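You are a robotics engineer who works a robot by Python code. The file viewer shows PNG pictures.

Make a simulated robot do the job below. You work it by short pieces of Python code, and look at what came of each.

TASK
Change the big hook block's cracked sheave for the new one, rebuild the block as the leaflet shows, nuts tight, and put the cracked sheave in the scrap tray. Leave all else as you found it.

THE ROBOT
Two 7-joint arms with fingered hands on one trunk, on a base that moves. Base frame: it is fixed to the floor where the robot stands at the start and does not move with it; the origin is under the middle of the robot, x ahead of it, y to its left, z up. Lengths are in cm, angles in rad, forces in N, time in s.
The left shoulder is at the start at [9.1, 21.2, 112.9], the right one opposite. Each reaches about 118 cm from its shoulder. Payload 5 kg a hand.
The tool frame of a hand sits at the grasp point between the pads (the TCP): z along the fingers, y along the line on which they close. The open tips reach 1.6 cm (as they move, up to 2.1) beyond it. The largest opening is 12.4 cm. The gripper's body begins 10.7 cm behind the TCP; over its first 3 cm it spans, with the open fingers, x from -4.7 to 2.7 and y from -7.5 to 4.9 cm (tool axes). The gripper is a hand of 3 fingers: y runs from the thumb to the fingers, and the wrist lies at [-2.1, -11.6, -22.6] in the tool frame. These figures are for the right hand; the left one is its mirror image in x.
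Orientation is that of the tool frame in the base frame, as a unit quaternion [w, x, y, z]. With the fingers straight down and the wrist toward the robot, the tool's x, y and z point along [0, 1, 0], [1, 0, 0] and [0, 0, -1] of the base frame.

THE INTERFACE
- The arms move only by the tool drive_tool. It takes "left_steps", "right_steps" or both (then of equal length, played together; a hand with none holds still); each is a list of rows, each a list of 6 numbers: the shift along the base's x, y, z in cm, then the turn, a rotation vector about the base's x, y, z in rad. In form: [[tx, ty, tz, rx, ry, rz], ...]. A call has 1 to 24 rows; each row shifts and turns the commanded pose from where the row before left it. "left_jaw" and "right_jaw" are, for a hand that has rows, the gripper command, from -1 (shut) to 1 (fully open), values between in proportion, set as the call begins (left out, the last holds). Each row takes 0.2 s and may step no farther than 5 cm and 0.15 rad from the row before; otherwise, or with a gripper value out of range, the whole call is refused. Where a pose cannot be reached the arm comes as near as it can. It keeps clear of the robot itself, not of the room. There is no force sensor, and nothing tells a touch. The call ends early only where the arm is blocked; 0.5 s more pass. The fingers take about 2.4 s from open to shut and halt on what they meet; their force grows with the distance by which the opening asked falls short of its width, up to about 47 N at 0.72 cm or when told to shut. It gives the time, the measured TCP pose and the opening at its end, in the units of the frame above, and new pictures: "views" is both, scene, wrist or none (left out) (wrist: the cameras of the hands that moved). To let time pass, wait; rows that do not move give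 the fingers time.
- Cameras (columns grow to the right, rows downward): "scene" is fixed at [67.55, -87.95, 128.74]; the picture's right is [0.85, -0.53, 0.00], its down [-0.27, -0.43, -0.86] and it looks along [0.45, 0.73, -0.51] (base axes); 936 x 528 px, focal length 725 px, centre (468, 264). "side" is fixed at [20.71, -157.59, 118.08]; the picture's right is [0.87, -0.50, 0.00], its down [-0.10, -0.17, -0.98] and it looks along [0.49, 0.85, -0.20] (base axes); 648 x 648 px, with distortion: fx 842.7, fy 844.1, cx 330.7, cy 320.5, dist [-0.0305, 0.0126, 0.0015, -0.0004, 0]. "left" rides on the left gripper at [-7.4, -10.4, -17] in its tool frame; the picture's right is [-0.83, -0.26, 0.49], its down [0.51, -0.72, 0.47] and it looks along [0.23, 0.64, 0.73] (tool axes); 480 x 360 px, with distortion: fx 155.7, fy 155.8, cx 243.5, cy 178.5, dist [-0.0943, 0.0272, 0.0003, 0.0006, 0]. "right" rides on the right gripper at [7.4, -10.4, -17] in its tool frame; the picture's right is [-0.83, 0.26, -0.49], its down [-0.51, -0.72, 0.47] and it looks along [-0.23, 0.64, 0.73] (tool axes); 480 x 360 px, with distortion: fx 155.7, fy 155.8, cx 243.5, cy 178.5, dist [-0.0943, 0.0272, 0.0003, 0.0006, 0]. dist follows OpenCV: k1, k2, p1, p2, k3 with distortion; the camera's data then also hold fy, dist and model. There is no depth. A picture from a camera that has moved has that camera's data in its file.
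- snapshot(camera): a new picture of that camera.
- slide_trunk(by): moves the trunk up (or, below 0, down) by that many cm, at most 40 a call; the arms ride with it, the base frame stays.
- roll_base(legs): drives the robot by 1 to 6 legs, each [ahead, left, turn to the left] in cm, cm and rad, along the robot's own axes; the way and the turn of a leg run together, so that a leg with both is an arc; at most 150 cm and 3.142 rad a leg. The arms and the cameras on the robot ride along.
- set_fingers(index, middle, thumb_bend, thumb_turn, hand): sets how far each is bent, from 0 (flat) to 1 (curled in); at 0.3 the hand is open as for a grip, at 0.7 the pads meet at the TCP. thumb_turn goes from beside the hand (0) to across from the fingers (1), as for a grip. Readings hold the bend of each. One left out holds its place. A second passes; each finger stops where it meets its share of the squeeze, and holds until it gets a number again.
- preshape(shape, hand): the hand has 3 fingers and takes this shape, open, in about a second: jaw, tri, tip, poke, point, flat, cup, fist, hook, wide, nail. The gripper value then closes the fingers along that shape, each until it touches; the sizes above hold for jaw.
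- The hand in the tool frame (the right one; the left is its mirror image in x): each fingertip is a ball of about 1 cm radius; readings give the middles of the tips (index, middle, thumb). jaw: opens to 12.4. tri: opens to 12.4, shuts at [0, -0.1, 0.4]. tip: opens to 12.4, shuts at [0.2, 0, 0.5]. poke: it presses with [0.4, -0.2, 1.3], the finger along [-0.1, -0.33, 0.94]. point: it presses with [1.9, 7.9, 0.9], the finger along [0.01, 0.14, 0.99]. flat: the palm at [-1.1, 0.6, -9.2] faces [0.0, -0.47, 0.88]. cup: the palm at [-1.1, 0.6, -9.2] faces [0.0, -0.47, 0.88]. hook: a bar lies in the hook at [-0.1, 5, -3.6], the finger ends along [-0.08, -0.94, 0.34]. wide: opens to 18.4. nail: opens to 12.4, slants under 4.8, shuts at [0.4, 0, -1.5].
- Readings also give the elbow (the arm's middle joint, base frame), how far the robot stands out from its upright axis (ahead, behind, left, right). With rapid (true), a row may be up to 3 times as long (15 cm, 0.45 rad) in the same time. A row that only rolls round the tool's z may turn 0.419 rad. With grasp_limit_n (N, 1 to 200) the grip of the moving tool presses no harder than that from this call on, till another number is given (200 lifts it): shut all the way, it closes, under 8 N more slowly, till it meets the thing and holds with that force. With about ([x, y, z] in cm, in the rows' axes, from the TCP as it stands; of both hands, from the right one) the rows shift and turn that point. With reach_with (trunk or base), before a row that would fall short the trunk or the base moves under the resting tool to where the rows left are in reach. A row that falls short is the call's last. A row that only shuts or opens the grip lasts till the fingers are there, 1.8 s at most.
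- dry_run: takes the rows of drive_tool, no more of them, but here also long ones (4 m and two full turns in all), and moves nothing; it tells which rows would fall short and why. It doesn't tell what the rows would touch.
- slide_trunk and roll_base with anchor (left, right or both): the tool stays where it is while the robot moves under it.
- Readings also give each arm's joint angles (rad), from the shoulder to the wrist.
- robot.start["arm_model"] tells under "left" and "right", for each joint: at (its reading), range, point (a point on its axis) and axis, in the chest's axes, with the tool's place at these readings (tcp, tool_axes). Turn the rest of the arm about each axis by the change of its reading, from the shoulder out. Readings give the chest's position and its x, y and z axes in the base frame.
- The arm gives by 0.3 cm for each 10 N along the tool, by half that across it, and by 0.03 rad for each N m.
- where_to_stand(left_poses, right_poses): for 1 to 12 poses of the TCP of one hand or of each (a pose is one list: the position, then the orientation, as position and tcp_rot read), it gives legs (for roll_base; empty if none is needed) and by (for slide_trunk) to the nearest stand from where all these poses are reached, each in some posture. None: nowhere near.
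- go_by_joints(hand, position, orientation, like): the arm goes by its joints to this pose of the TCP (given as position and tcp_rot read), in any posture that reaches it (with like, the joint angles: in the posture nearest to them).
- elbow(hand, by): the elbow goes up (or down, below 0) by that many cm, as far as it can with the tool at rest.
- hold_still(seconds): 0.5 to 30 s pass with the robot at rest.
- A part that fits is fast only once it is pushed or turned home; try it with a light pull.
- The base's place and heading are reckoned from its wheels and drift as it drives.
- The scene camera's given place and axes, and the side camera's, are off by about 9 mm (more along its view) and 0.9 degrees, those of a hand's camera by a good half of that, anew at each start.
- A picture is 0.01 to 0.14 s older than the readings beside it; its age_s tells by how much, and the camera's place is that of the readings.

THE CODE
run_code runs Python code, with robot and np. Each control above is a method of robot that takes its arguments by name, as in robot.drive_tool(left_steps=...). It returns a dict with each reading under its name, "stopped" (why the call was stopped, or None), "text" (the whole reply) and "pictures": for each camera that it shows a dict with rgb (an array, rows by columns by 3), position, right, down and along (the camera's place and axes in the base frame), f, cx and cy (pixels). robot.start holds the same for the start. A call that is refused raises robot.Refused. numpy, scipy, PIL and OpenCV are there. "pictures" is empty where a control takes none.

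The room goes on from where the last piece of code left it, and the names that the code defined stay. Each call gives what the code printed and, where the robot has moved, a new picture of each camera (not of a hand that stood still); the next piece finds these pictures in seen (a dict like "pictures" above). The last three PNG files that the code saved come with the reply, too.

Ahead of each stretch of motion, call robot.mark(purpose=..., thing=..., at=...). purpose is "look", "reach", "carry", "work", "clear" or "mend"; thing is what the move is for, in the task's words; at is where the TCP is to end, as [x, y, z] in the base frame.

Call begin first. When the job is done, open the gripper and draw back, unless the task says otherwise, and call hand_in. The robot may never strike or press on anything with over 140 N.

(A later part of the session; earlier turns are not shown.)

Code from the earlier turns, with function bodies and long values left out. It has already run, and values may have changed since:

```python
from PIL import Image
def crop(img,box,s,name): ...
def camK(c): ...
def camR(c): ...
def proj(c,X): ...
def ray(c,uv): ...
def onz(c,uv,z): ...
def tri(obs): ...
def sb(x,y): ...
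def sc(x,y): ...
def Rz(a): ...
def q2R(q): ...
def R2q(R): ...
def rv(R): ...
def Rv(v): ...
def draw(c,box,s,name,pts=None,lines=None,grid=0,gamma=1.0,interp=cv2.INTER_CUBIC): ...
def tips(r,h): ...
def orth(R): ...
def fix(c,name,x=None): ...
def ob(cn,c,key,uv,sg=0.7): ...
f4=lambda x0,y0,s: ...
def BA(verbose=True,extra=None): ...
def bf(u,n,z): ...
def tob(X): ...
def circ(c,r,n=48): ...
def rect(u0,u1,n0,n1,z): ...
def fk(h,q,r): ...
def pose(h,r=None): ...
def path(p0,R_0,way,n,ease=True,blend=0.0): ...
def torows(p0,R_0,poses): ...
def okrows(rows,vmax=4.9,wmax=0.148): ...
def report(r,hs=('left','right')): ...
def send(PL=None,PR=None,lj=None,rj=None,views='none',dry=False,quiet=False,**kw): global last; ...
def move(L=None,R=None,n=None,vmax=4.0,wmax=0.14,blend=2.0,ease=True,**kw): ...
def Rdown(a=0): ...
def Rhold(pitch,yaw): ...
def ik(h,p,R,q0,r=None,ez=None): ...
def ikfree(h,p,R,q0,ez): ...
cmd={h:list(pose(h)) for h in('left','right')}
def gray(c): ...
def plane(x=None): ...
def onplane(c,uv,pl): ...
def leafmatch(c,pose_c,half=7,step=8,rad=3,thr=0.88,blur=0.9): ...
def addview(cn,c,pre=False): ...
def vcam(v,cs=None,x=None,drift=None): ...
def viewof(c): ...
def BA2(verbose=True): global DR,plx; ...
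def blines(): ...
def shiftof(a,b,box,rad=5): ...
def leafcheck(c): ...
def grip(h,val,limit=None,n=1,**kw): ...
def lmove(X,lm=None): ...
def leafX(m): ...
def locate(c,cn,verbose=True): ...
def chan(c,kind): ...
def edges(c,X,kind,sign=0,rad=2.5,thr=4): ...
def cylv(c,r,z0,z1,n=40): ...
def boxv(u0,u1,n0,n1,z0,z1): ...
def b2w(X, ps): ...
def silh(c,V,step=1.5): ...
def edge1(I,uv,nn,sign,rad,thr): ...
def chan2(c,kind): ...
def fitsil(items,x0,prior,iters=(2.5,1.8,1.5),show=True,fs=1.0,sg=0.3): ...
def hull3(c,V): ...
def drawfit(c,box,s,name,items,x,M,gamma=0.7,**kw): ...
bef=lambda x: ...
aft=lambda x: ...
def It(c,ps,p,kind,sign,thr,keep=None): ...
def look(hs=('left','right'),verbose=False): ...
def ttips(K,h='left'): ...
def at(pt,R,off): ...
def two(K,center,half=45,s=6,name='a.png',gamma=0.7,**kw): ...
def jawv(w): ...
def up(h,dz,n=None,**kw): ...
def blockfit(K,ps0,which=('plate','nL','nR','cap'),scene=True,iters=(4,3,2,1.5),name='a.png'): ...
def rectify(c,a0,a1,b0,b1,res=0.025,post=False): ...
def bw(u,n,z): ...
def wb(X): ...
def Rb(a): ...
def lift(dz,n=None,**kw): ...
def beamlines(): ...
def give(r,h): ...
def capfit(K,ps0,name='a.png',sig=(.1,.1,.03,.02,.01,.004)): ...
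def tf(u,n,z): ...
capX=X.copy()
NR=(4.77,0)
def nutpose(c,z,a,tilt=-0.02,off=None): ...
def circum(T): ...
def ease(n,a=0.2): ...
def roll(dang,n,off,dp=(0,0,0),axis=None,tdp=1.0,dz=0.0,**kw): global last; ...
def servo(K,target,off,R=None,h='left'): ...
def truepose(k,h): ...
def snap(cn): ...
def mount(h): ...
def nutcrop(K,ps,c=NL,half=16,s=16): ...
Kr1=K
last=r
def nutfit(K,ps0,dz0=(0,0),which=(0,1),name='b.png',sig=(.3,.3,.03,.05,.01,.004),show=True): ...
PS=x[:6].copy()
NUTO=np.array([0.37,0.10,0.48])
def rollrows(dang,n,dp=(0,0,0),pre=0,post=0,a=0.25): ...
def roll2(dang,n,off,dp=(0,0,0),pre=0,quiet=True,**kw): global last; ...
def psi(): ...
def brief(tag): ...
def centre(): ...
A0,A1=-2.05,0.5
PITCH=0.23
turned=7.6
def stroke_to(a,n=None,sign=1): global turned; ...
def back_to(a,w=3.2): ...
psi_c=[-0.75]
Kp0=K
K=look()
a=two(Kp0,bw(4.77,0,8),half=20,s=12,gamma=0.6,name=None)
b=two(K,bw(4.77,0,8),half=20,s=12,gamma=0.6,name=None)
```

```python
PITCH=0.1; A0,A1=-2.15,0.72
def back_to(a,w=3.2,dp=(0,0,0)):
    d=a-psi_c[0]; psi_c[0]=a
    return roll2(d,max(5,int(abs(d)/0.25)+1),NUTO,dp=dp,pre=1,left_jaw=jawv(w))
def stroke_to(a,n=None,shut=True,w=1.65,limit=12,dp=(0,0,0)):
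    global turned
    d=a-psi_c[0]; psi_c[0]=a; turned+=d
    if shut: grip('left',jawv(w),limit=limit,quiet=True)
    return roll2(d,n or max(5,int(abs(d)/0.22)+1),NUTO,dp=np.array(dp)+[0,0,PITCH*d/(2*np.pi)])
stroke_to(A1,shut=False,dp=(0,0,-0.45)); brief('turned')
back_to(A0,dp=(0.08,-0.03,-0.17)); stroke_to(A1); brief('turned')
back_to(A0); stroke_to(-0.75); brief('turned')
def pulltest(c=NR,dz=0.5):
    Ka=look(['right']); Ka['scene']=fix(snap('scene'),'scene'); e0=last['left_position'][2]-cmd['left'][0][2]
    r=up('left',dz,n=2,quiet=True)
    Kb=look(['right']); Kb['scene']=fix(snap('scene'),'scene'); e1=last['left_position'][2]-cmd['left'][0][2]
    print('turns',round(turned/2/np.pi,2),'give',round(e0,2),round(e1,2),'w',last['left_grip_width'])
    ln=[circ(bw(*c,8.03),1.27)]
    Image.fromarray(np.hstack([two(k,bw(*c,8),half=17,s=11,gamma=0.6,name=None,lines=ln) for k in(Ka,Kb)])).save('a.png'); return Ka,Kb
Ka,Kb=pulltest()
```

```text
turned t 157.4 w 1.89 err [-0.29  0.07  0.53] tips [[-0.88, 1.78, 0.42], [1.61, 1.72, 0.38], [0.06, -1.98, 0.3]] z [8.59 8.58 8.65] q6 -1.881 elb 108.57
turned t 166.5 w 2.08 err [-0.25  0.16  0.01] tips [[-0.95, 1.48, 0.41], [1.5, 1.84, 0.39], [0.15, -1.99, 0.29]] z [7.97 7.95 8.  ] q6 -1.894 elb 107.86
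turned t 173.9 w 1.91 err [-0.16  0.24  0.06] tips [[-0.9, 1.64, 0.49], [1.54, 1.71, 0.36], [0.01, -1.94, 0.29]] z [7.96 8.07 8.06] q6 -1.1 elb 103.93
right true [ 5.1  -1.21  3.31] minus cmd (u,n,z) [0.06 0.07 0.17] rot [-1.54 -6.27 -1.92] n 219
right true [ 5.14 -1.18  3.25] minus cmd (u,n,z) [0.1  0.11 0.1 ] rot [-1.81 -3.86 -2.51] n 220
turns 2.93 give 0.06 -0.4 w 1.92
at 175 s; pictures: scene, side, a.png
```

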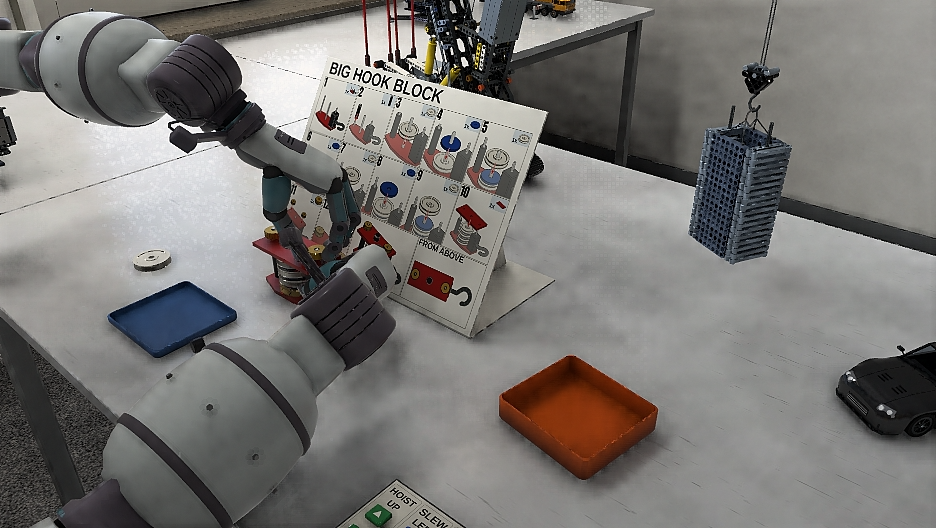

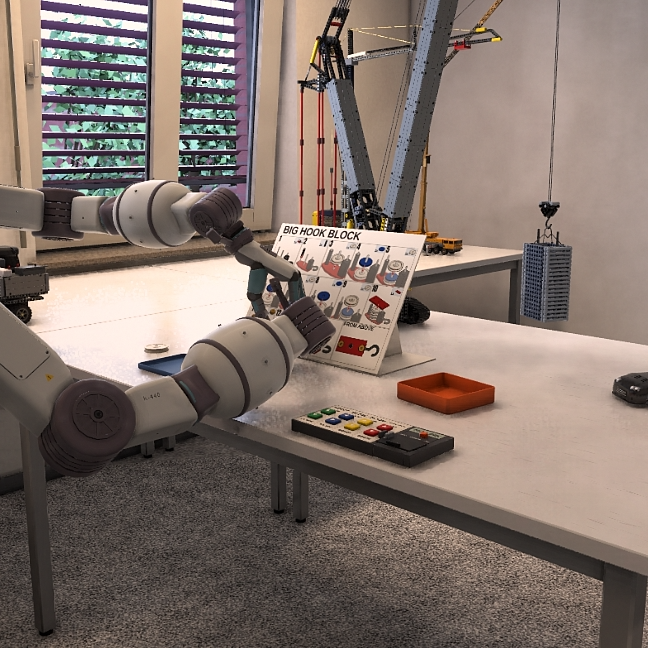

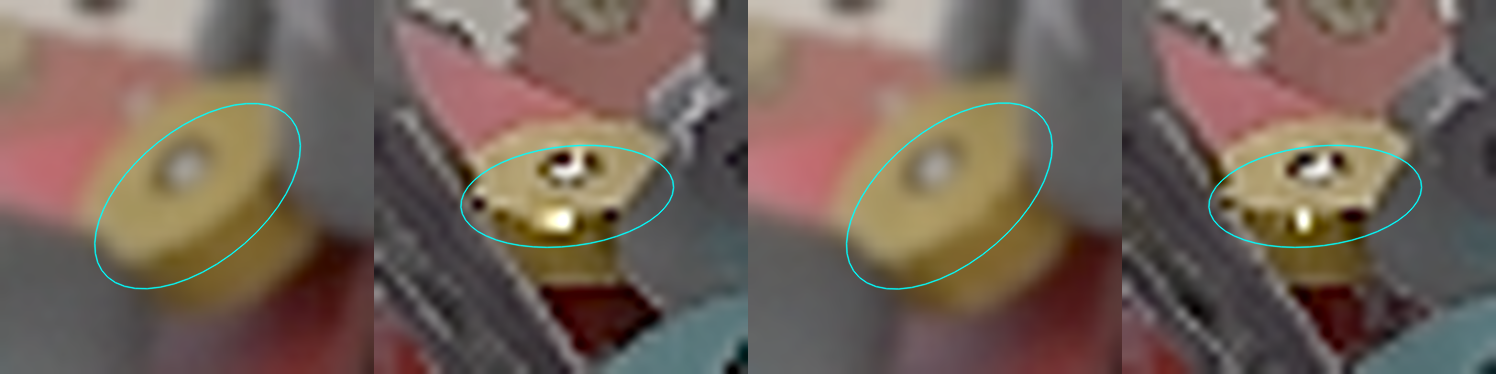

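```python
PITCH=0.12; PULL=0.4
ez=lambda: last['left_position'][2]-cmd['left'][0][2]
stroke_to(A1,shut=False,dp=(0,0,PULL-0.5)); brief('turned')
k=0
while ez()<-0.08 and k<4:
    back_to(A0,dp=(0,0,-PULL)); stroke_to(A1,dp=(0,0,PULL)); brief('turned'); k+=1
print(turned/2/np.pi)
K=look(); K['scene']=fix(snap('scene'),'scene')
two(K,bw(*NR,8.3),half=22,s=11,gamma=0.6,lines=[circ(bw(*NR,8.03),1.27)],pts=ttips(K))
```

```text
turned t 176.5 w 1.89 err [-0.3   0.22  0.  ] tips [[-0.84, 1.63, 0.48], [1.59, 1.62, 0.47], [-0.01, -1.97, 0.29]] z [8.34 8.31 8.44] q6 -1.92 elb 106.58
3.1687749169596358
left true [ 5.05 -1.13  8.72] minus cmd (u,n,z) [-0.21 -0.15  0.02] rot [ 0.6  -9.   -0.18] n 335
right true [ 5.1  -1.2   3.22] minus cmd (u,n,z) [0.06 0.08 0.08] rot [-1.91 -3.29 -2.52] n 215
at 176 s; pictures: scene, left, side, a.png
```

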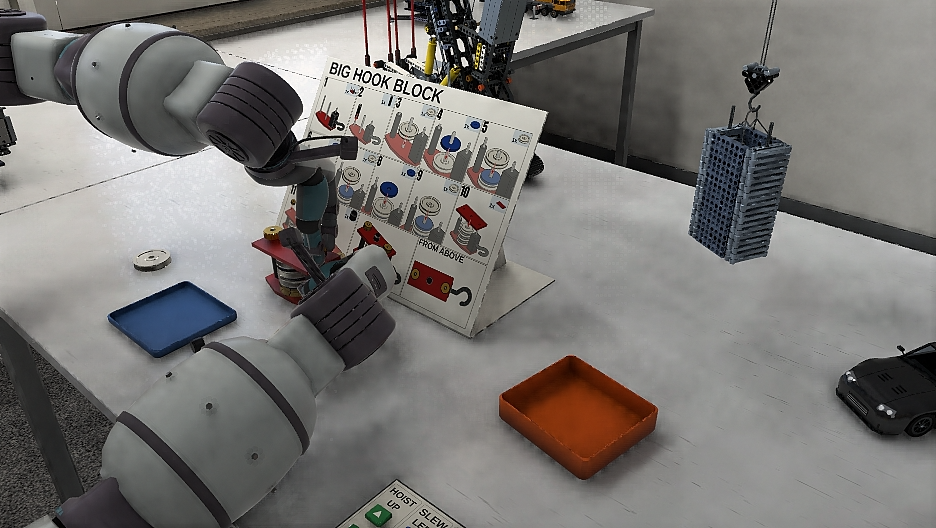

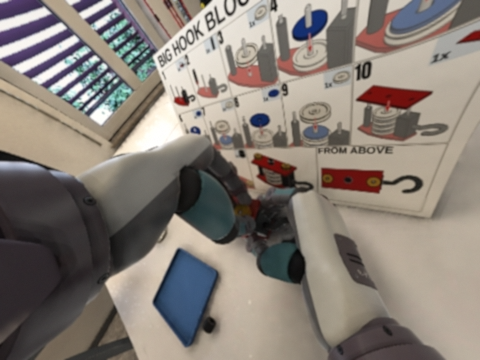

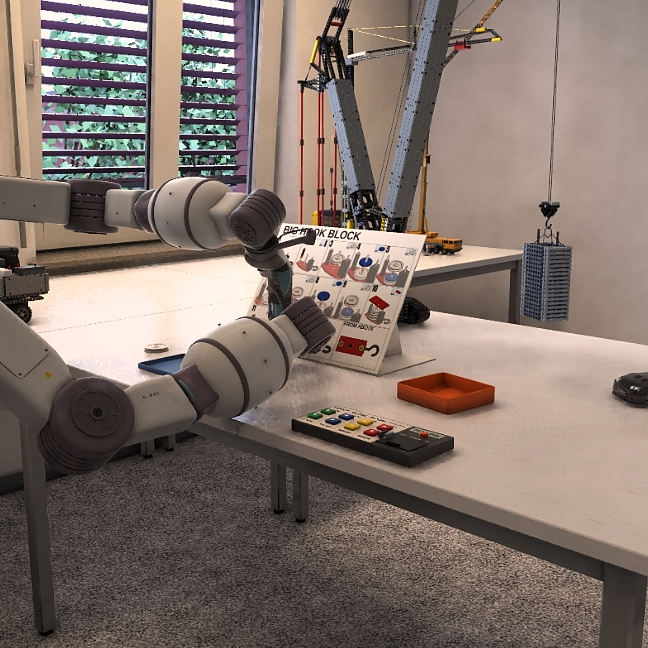

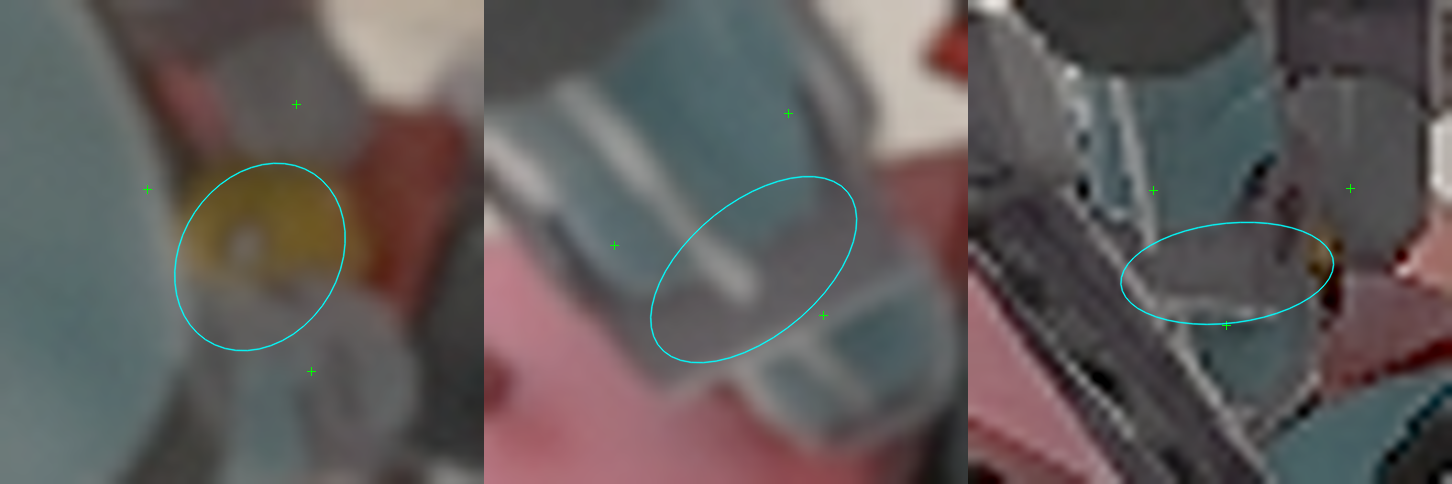

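```python
back_to(A0,dp=(0,0,-PULL)); stroke_to(-0.75); brief('turned')
Ka,Kb=pulltest()
```

```text
turned t 183.7 w 1.81 err [-0.21  0.29 -0.03] tips [[-0.88, 1.58, 0.59], [1.56, 1.69, 0.43], [0.03, -1.9, 0.31]] z [7.83 7.95 8.  ] q6 -1.084 elb 104.56
right true [ 5.12 -1.2   3.25] minus cmd (u,n,z) [0.08 0.08 0.11] rot [-1.88 -3.92 -1.62] n 211
right true [ 5.13 -1.18  3.27] minus cmd (u,n,z) [0.09 0.1  0.13] rot [-1.66 -2.19 -0.87] n 219
turns 3.39 give -0.03 -0.29 w 1.75
at 184 s; pictures: scene, left, side, a.png
```

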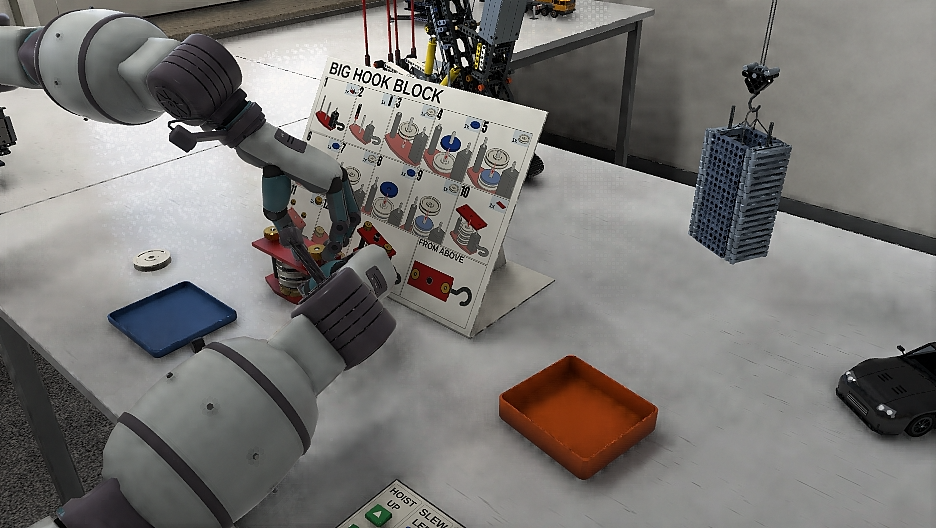

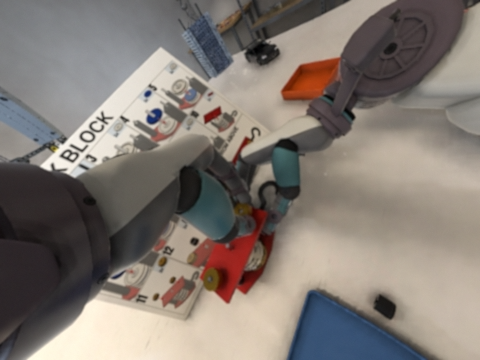

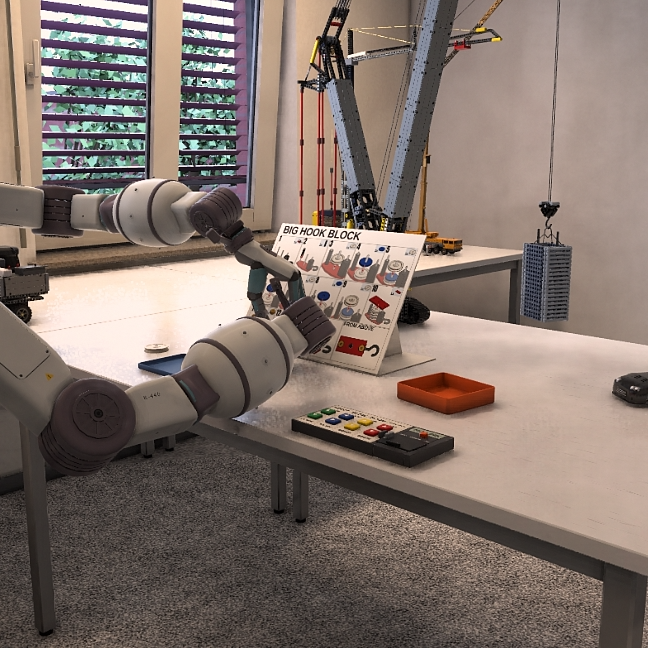

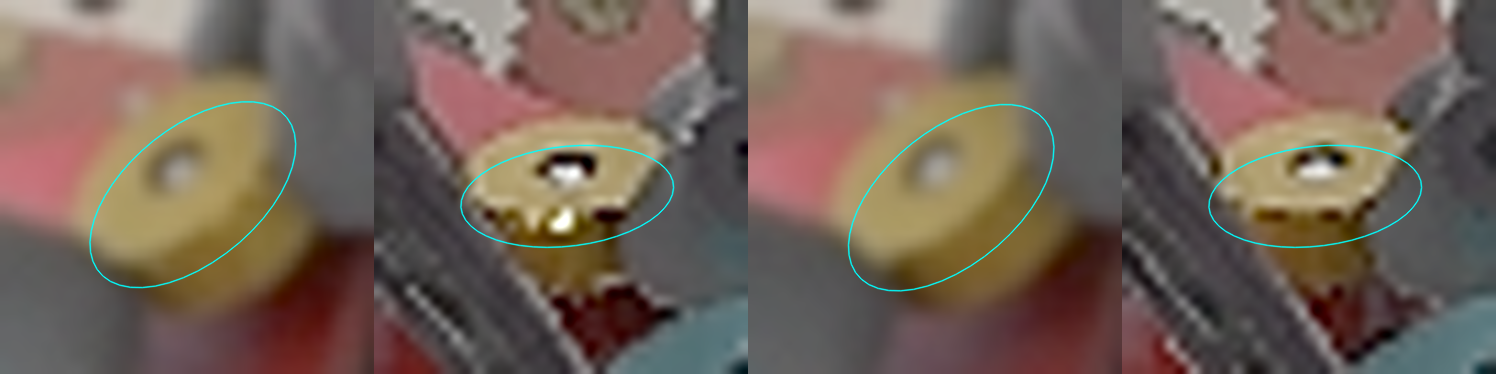

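```python
stroke_to(A1,shut=False,dp=(0,0,-0.3)); brief('turned')
back_to(A0,dp=(0,0,-0.15)); stroke_to(A1); brief('turned')
back_to(A0); stroke_to(-0.75); brief('turned')
Ka,Kb=pulltest()
```

```text
turned t 186.4 w 1.7 err [0.01 0.11 0.09] tips [[-0.87, 1.32, 0.41], [1.63, 1.87, 0.45], [-0.12, -2.06, 0.41]] z [8.34 8.26 8.27] q6 -1.908 elb 107.23
turned t 195.0 w 1.82 err [-0.2   0.23  0.04] tips [[-0.94, 1.61, 0.5], [1.54, 1.68, 0.41], [0.02, -2.0, 0.39]] z [8.12 8.16 8.15] q6 -1.902 elb 107.26
turned t 202.3 w 1.89 err [-0.15  0.24  0.04] tips [[-0.89, 1.73, 0.52], [1.52, 1.68, 0.43], [-0.14, -1.96, 0.26]] z [8.13 8.2  8.27] q6 -1.107 elb 103.87
right true [ 5.16 -1.19  3.25] minus cmd (u,n,z) [0.12 0.09 0.11] rot [-2.7  -3.86 -1.87] n 219
right true [ 5.16 -1.19  3.24] minus cmd (u,n,z) [0.12 0.09 0.09] rot [-2.68 -4.77 -2.16] n 216
turns 4.31 give 0.04 0.09 w 1.89
at 203 s; pictures: scene, left, side, a.png
```

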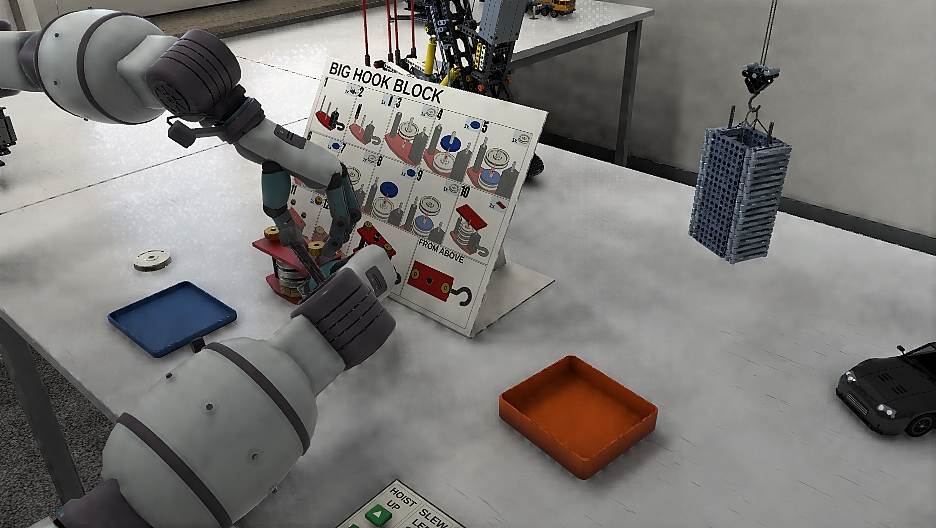

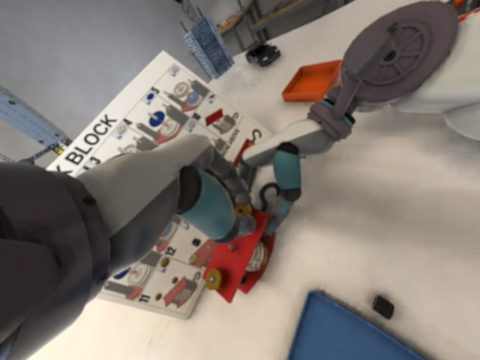

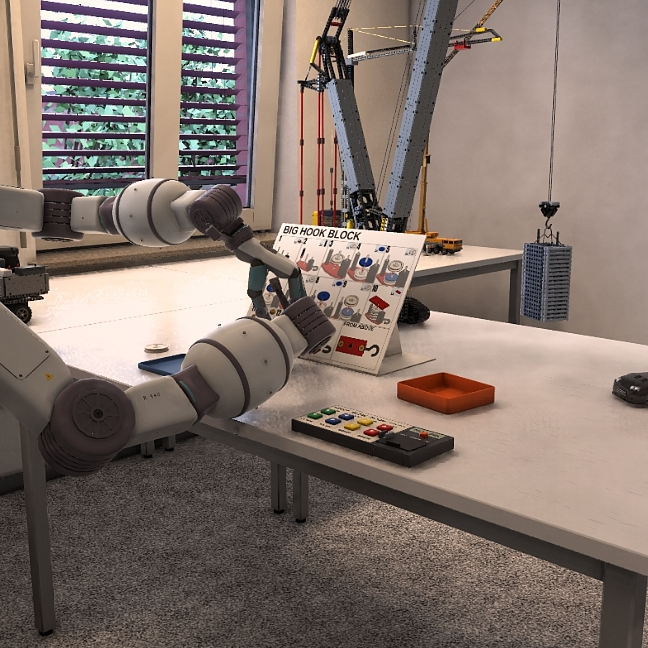

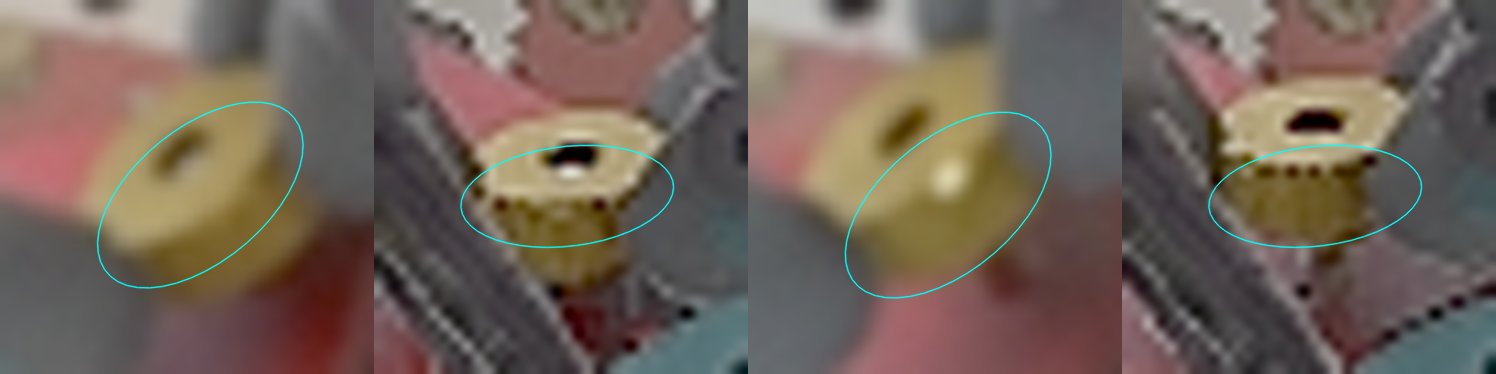

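```python
robot.mark(purpose='carry',thing='right nut',at=list(tf(3,0.5,1.8)))
nutRfree=[cmd['left'][0]-[0,0,0.5],cmd['left'][1].copy()]
r=up('left',1.5,n=5)
K=look(); K['scene']=fix(snap('scene'),'scene'); KnR_off=K; nutRoff=[x.copy() for x in cmd['left']]
print(wb(ttips(K)))
two(K,bw(*NR,9),half=22,s=11,gamma=0.6)
```

```text
t 205.1 stopped None
left pos [95.14 -5.33 85.74] blk [ 4.85 -1.54 10.59] err [-0.15  0.21  0.1 ] rot err(mrad) [ 1.48 -1.16 -3.77] w 1.96 
   tips [[-0.86, 1.76, 0.49], [1.52, 1.8, 0.38], [-0.14, -1.96, 0.26]] bend [0.64, 0.65, 0.63, 1.0] elb [62.41, 39.82, 104.49] q [1.963, 0.471, -1.386, 1.602, 0.984, -1.138, 0.71]
left true [ 4.79 -1.58 10.71] minus cmd (u,n,z) [-0.31 -0.11  0.22] rot [ 0.56 -2.58 -3.79] n 100
right true [ 5.12 -1.24  3.24] minus cmd (u,n,z) [0.08 0.05 0.09] rot [-2.42 -4.43 -2.38] n 217
[[ 6.7   0.44 10.33]
 [ 4.99  2.1  10.43]
 [ 3.62 -1.78 10.47]]
at 205 s; pictures: scene, left, side, a.png
```

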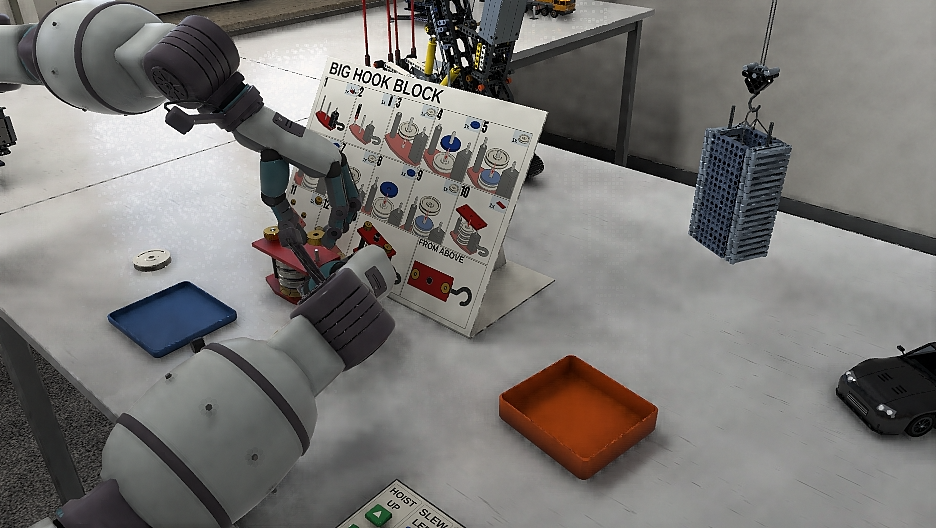

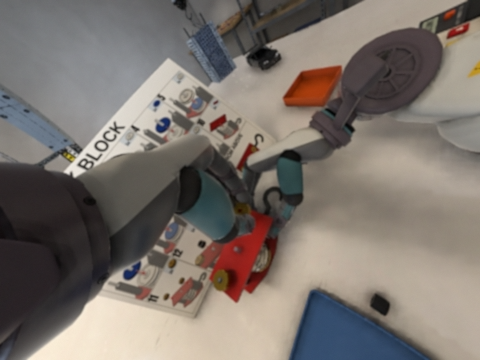

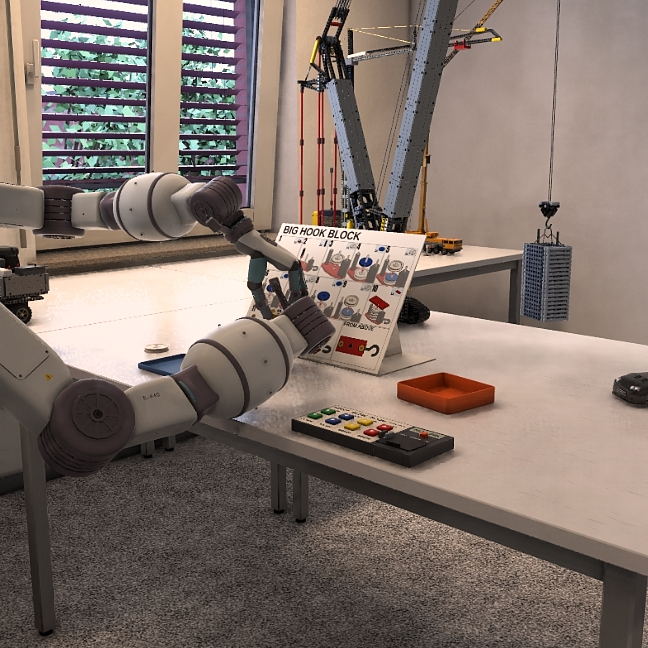

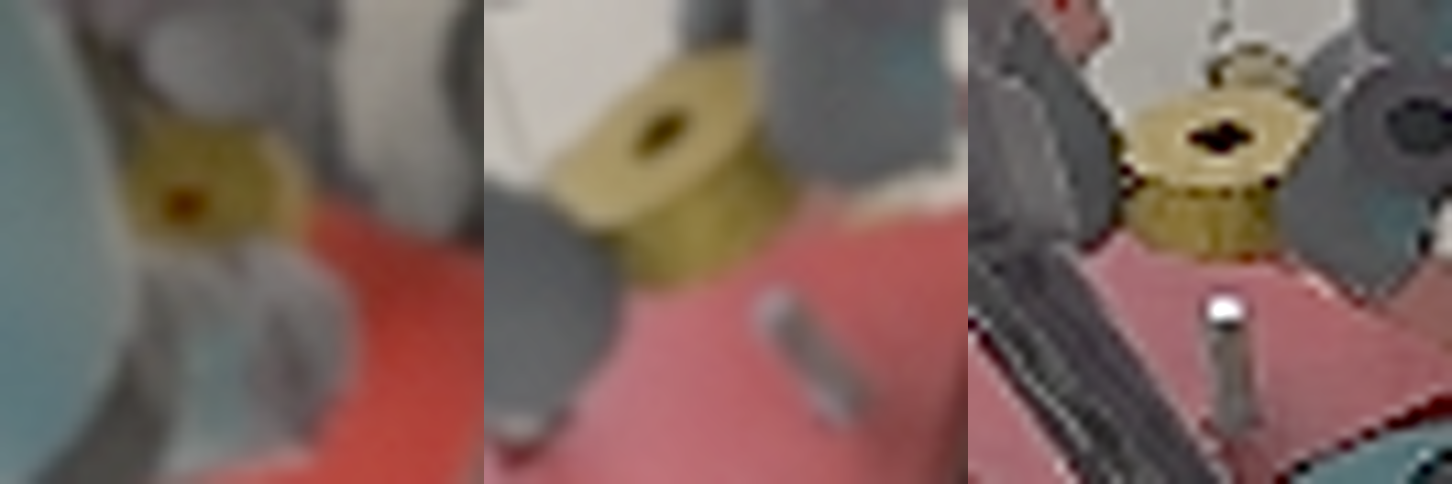

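```python
cs=fix(snap('scene'),'scene'); Image.fromarray(cs['rgb']).resize((1872,1056),Image.LANCZOS).save('s.png')
cd=snap('side'); Image.fromarray(cd['rgb']).resize((1296,1296),Image.LANCZOS).save('d.png')
l=snap('left'); r_=snap('right')
Image.fromarray(np.hstack([l['rgb'],r_['rgb']])).resize((1920,720),Image.LANCZOS).save('w.png')
print(last['text'])
```

```text
t: 205.1
left_position: [95.14, -5.33, 85.74]
left_tcp_rot: [0.008, 0.852, 0.523, 0.002]
left_grip_width: 1.96
left_shape: jaw
left_bend: [0.64, 0.65, 0.63, 1.0]
left_fingertips: [[-0.86, 1.76, 0.49], [1.52, 1.8, 0.38], [-0.14, -1.96, 0.26]]
left_joint angles: [1.963, 0.471, -1.386, 1.602, 0.984, -1.138, 0.71]
left_elbow: [62.41, 39.82, 104.49]
right_position: [95.43, -5.47, 78.4]
right_tcp_rot: [-0.396, 0.527, 0.688, 0.305]
right_grip_width: 2.27
right_shape: jaw
right_bend: [0.63, 0.62, 0.61, 1.0]
right_fingertips: [[0.82, 2.09, 0.54], [-1.38, 2.2, 0.53], [0.04, -2.32, 0.3]]
right_joint angles: [1.232, 0.452, -0.459, 1.4, -1.634, 1.012, -2.843]
right_elbow: [47.77, -40.68, 79.48]
left joints allow a turn about the tool's z of: [2.618, -2.793]
trunk travel left (down, up): [-31.9, 24.4]
robot x, y, heading: [9.93, 0.27, 0.001]
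stands out: [93.4, 29.1, 48.2, 49.7]
chest position: [17.56, 0.05, 113.88]
chest axes: [[0.8281, -0.0001, -0.5606], [0.0001, 1.0, 0.0], [0.5606, -0.0001, 0.8281]]
at 205 s; pictures: s.png, d.png, w.png
```

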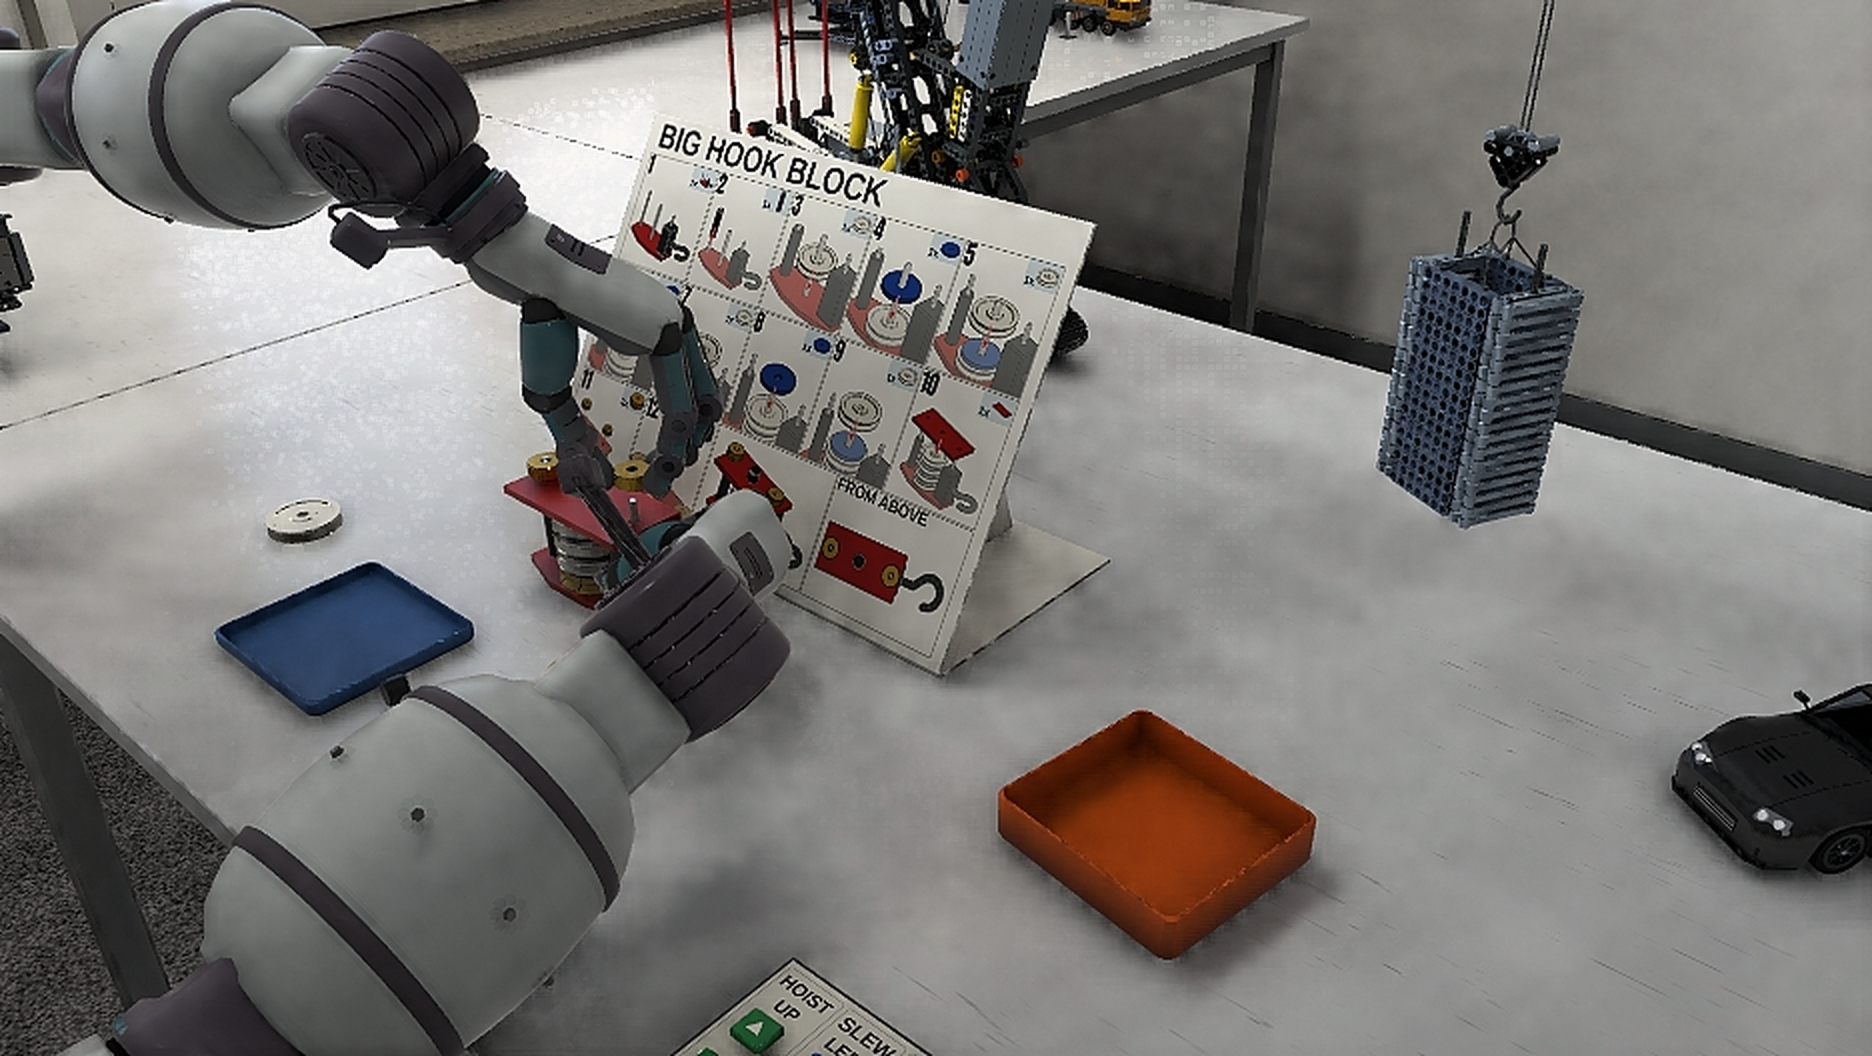

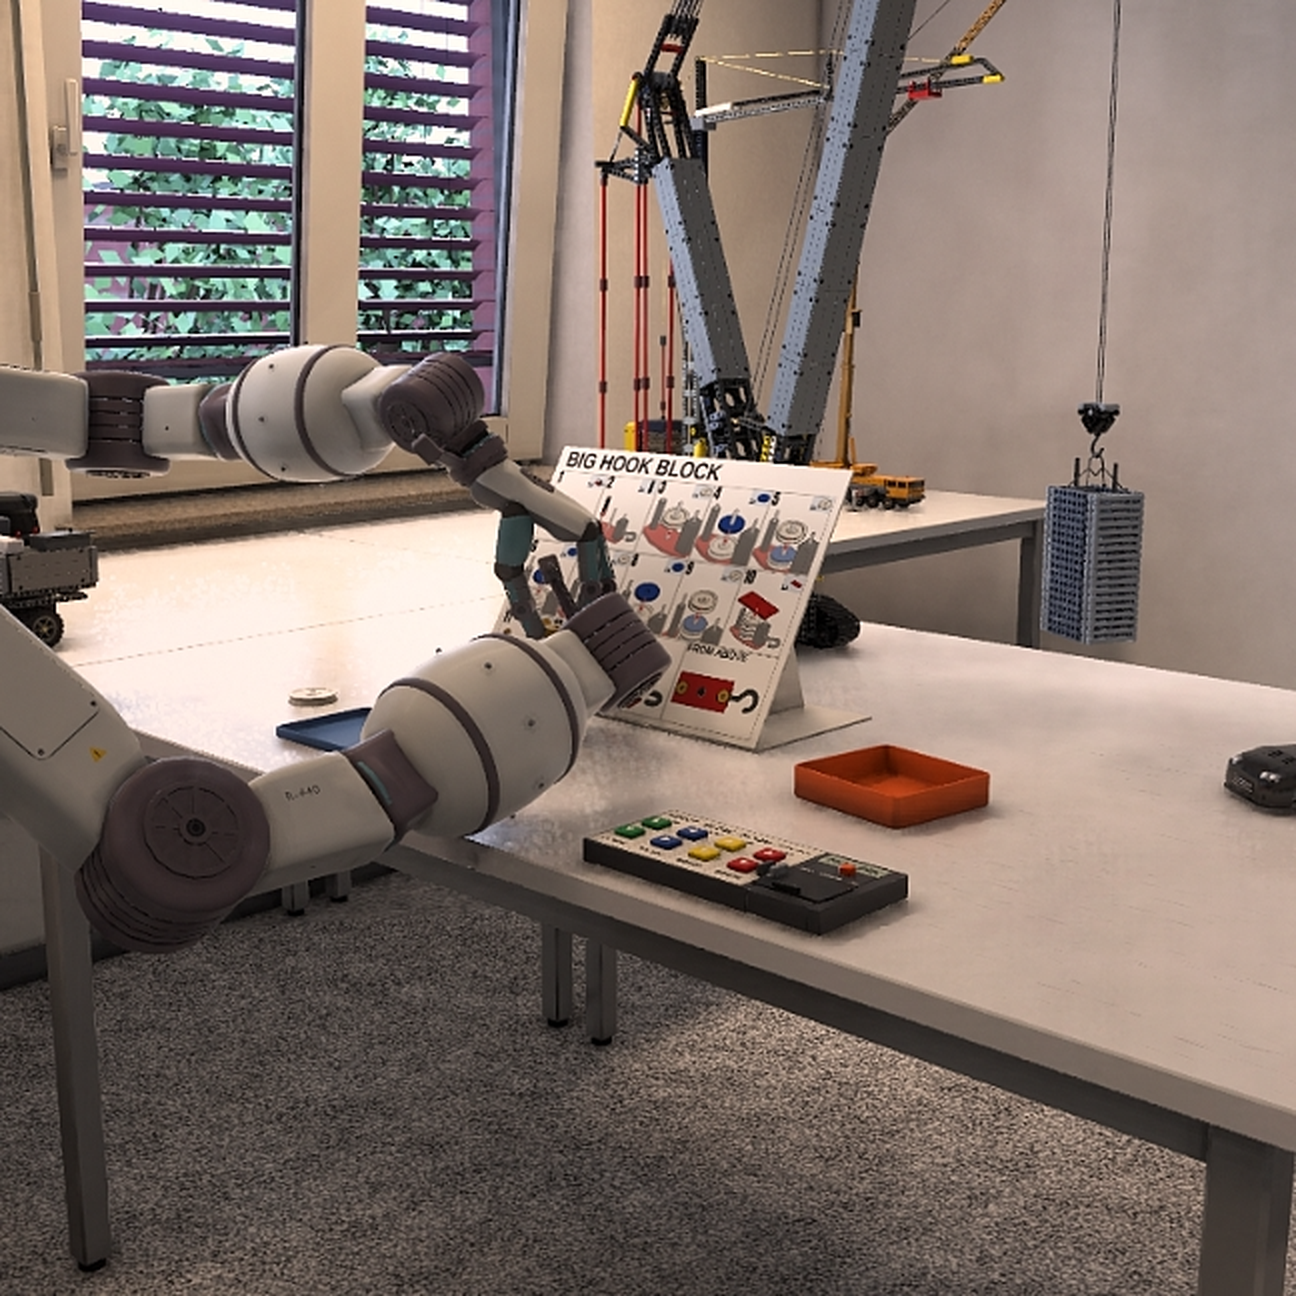

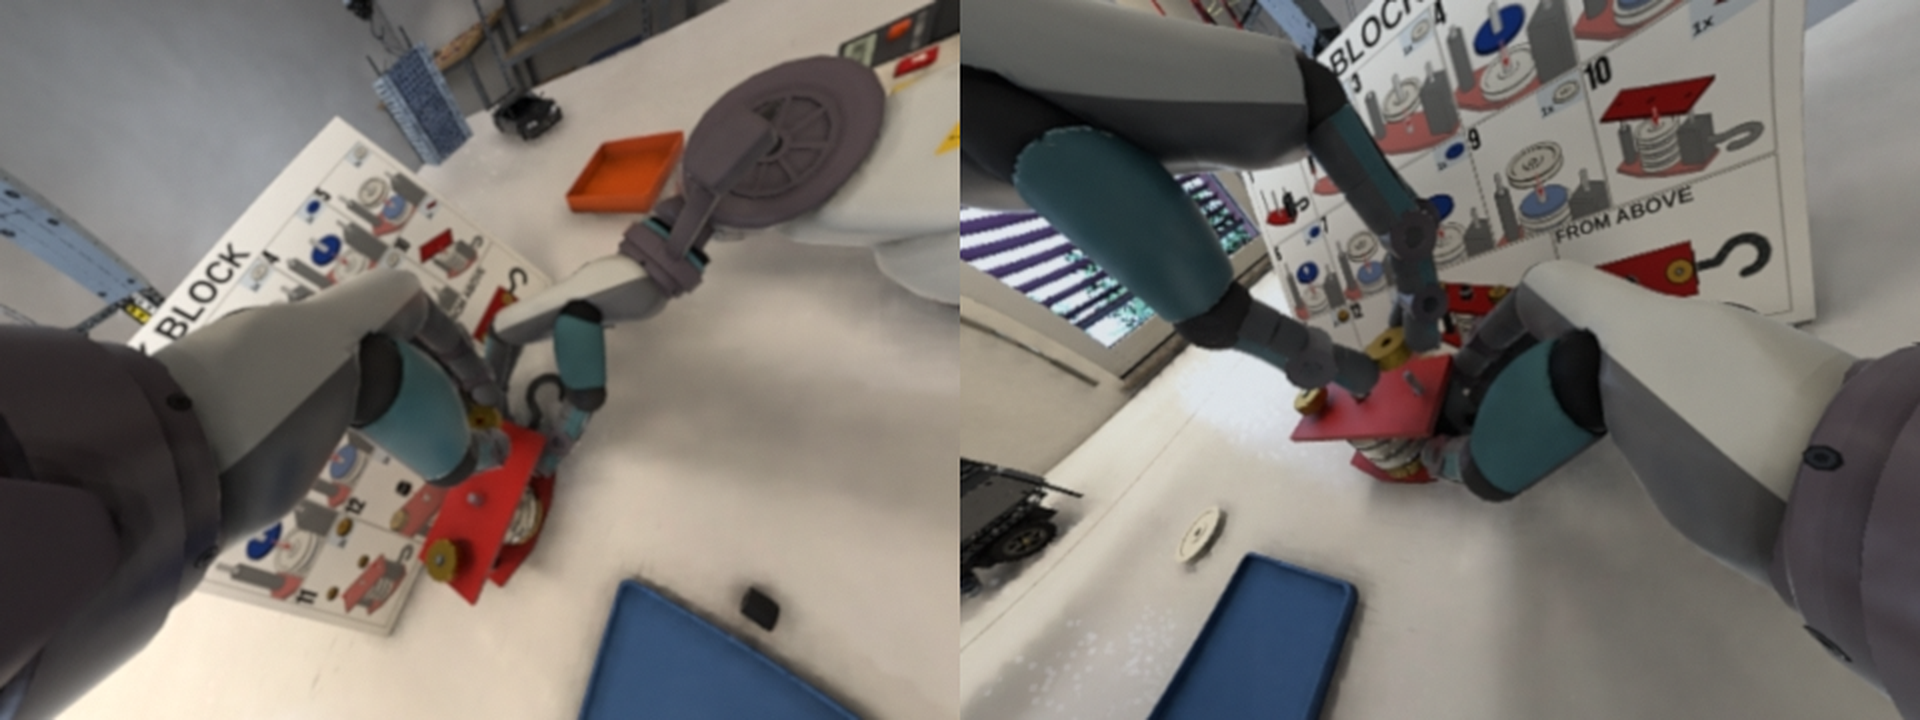

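```python
Rn=cmd['left'][1].copy()
trR=at(tf(3,0.5,0),Rn,NUTO); trR[2]=76.72
robot.mark(purpose='carry',thing='nut',at=[float(v) for v in trR])
p0=cmd['left'][0]
way=[(p0+[-3,0.5,0.6],Rn),(np.r_[trR[:2]+[1.0,-0.2],84.0],Rn),(np.r_[trR[:2],79.5],Rn),(trR,Rn)]
r=move(L=way,n=12,blend=2.0)
K={'left':snap('left'),'scene':fix(snap('scene'),'scene'),'right':snap('right')}
c=cmd['left'][0]+Rn@NUTO
two(K,c,half=45,s=6)
```

```text
t 208.0 stopped None
left pos [77.63 -1.66 76.91] blk [ -3.92 -17.13   1.76] err [-0.12  0.09  0.19] rot err(mrad) [ 1.47 -1.14 -2.06] w 2.0 
   tips [[-0.86, 1.76, 0.49], [1.52, 1.8, 0.38], [-0.04, -1.84, 0.32]] bend [0.65, 0.66, 0.63, 1.0] elb [55.97, 48.77, 99.22] q [1.808, 0.682, -1.47, 2.077, 0.726, -1.199, 1.009]
at 208 s; pictures: scene, left, side, a.png
```

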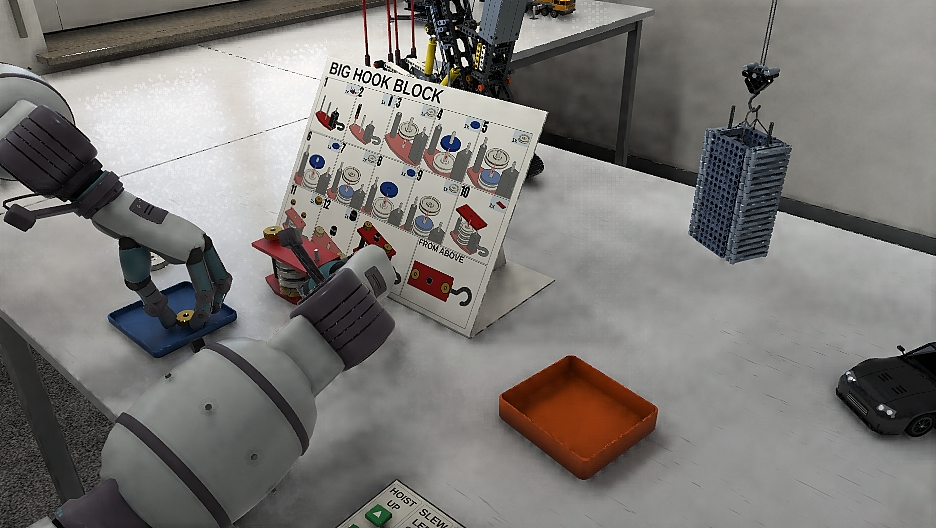

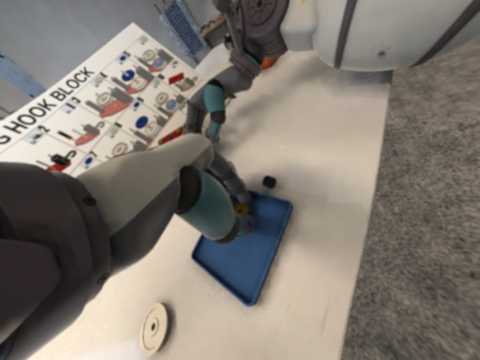

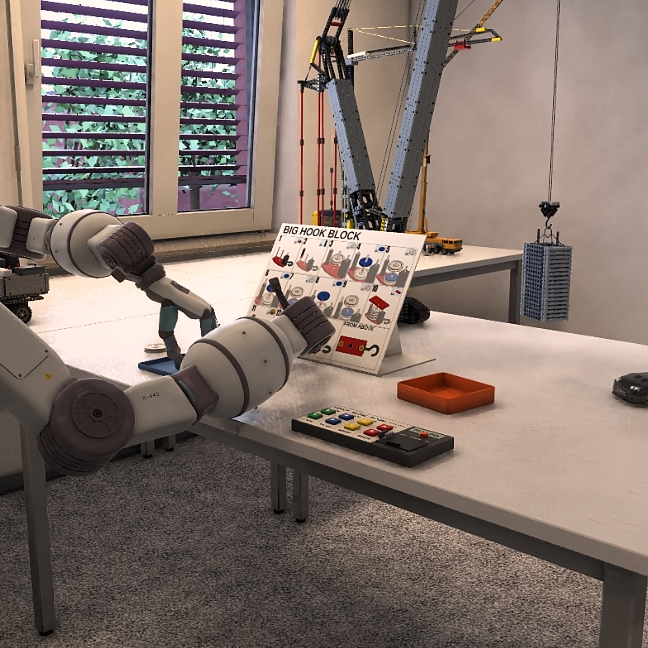

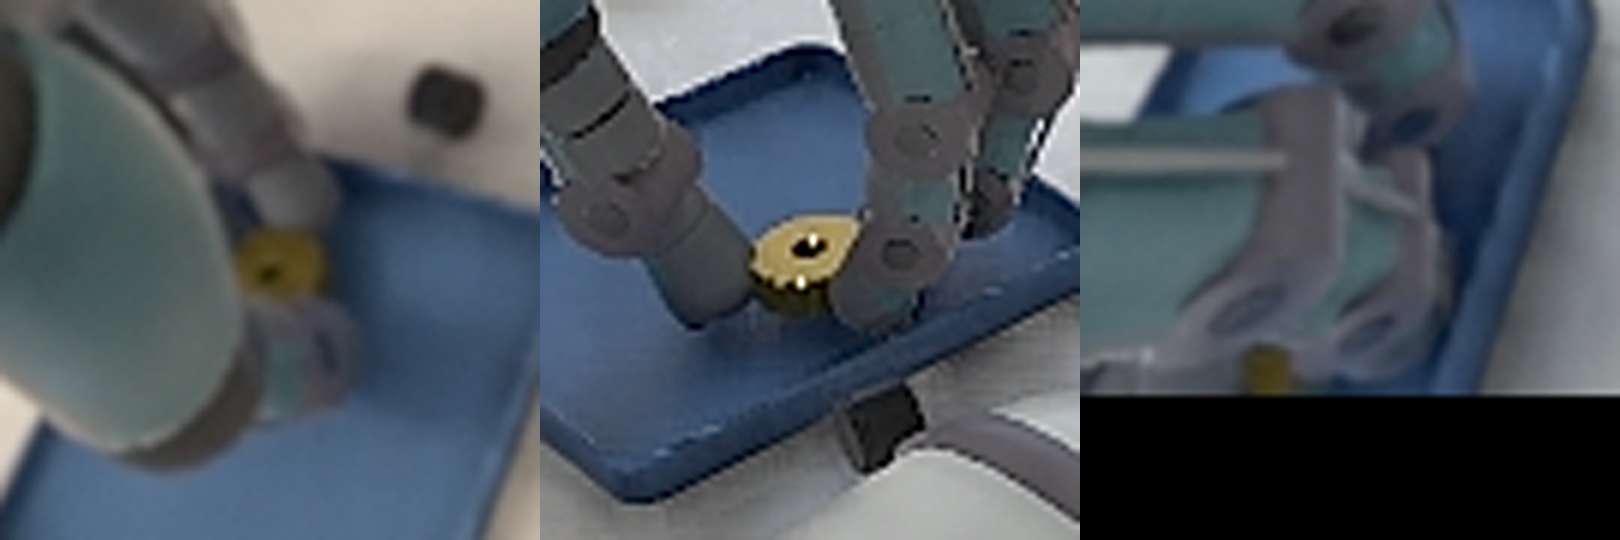

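```python
K=look(['left']); K['scene']=fix(snap('scene'),'scene')
p,R=K['left']['tp']; c=p+R@NUTO; print(c, ttips(K))
ln=[circ([c[0],c[1],75.35+1.33],1.27),circ([c[0],c[1],75.35+0.35],1.27)]
a=two(K,c,half=25,s=14,lines=ln,name=None)
b=two(K,capX,half=25,s=14,name=None,gamma=0.45)
Image.fromarray(np.vstack([a,b])).save('a.png')
```

```text
left true [ -4.12 -17.08   1.95] minus cmd (u,n,z) [-0.31 -0.03  0.38] rot [ 1.97 -1.8  -1.2 ] n 150
[77.89 -1.18 76.62] [[78.82 -3.03 76.64]
 [79.92 -0.92 76.74]
 [75.97 -0.67 76.75]]
at 208 s; pictures: a.png
```

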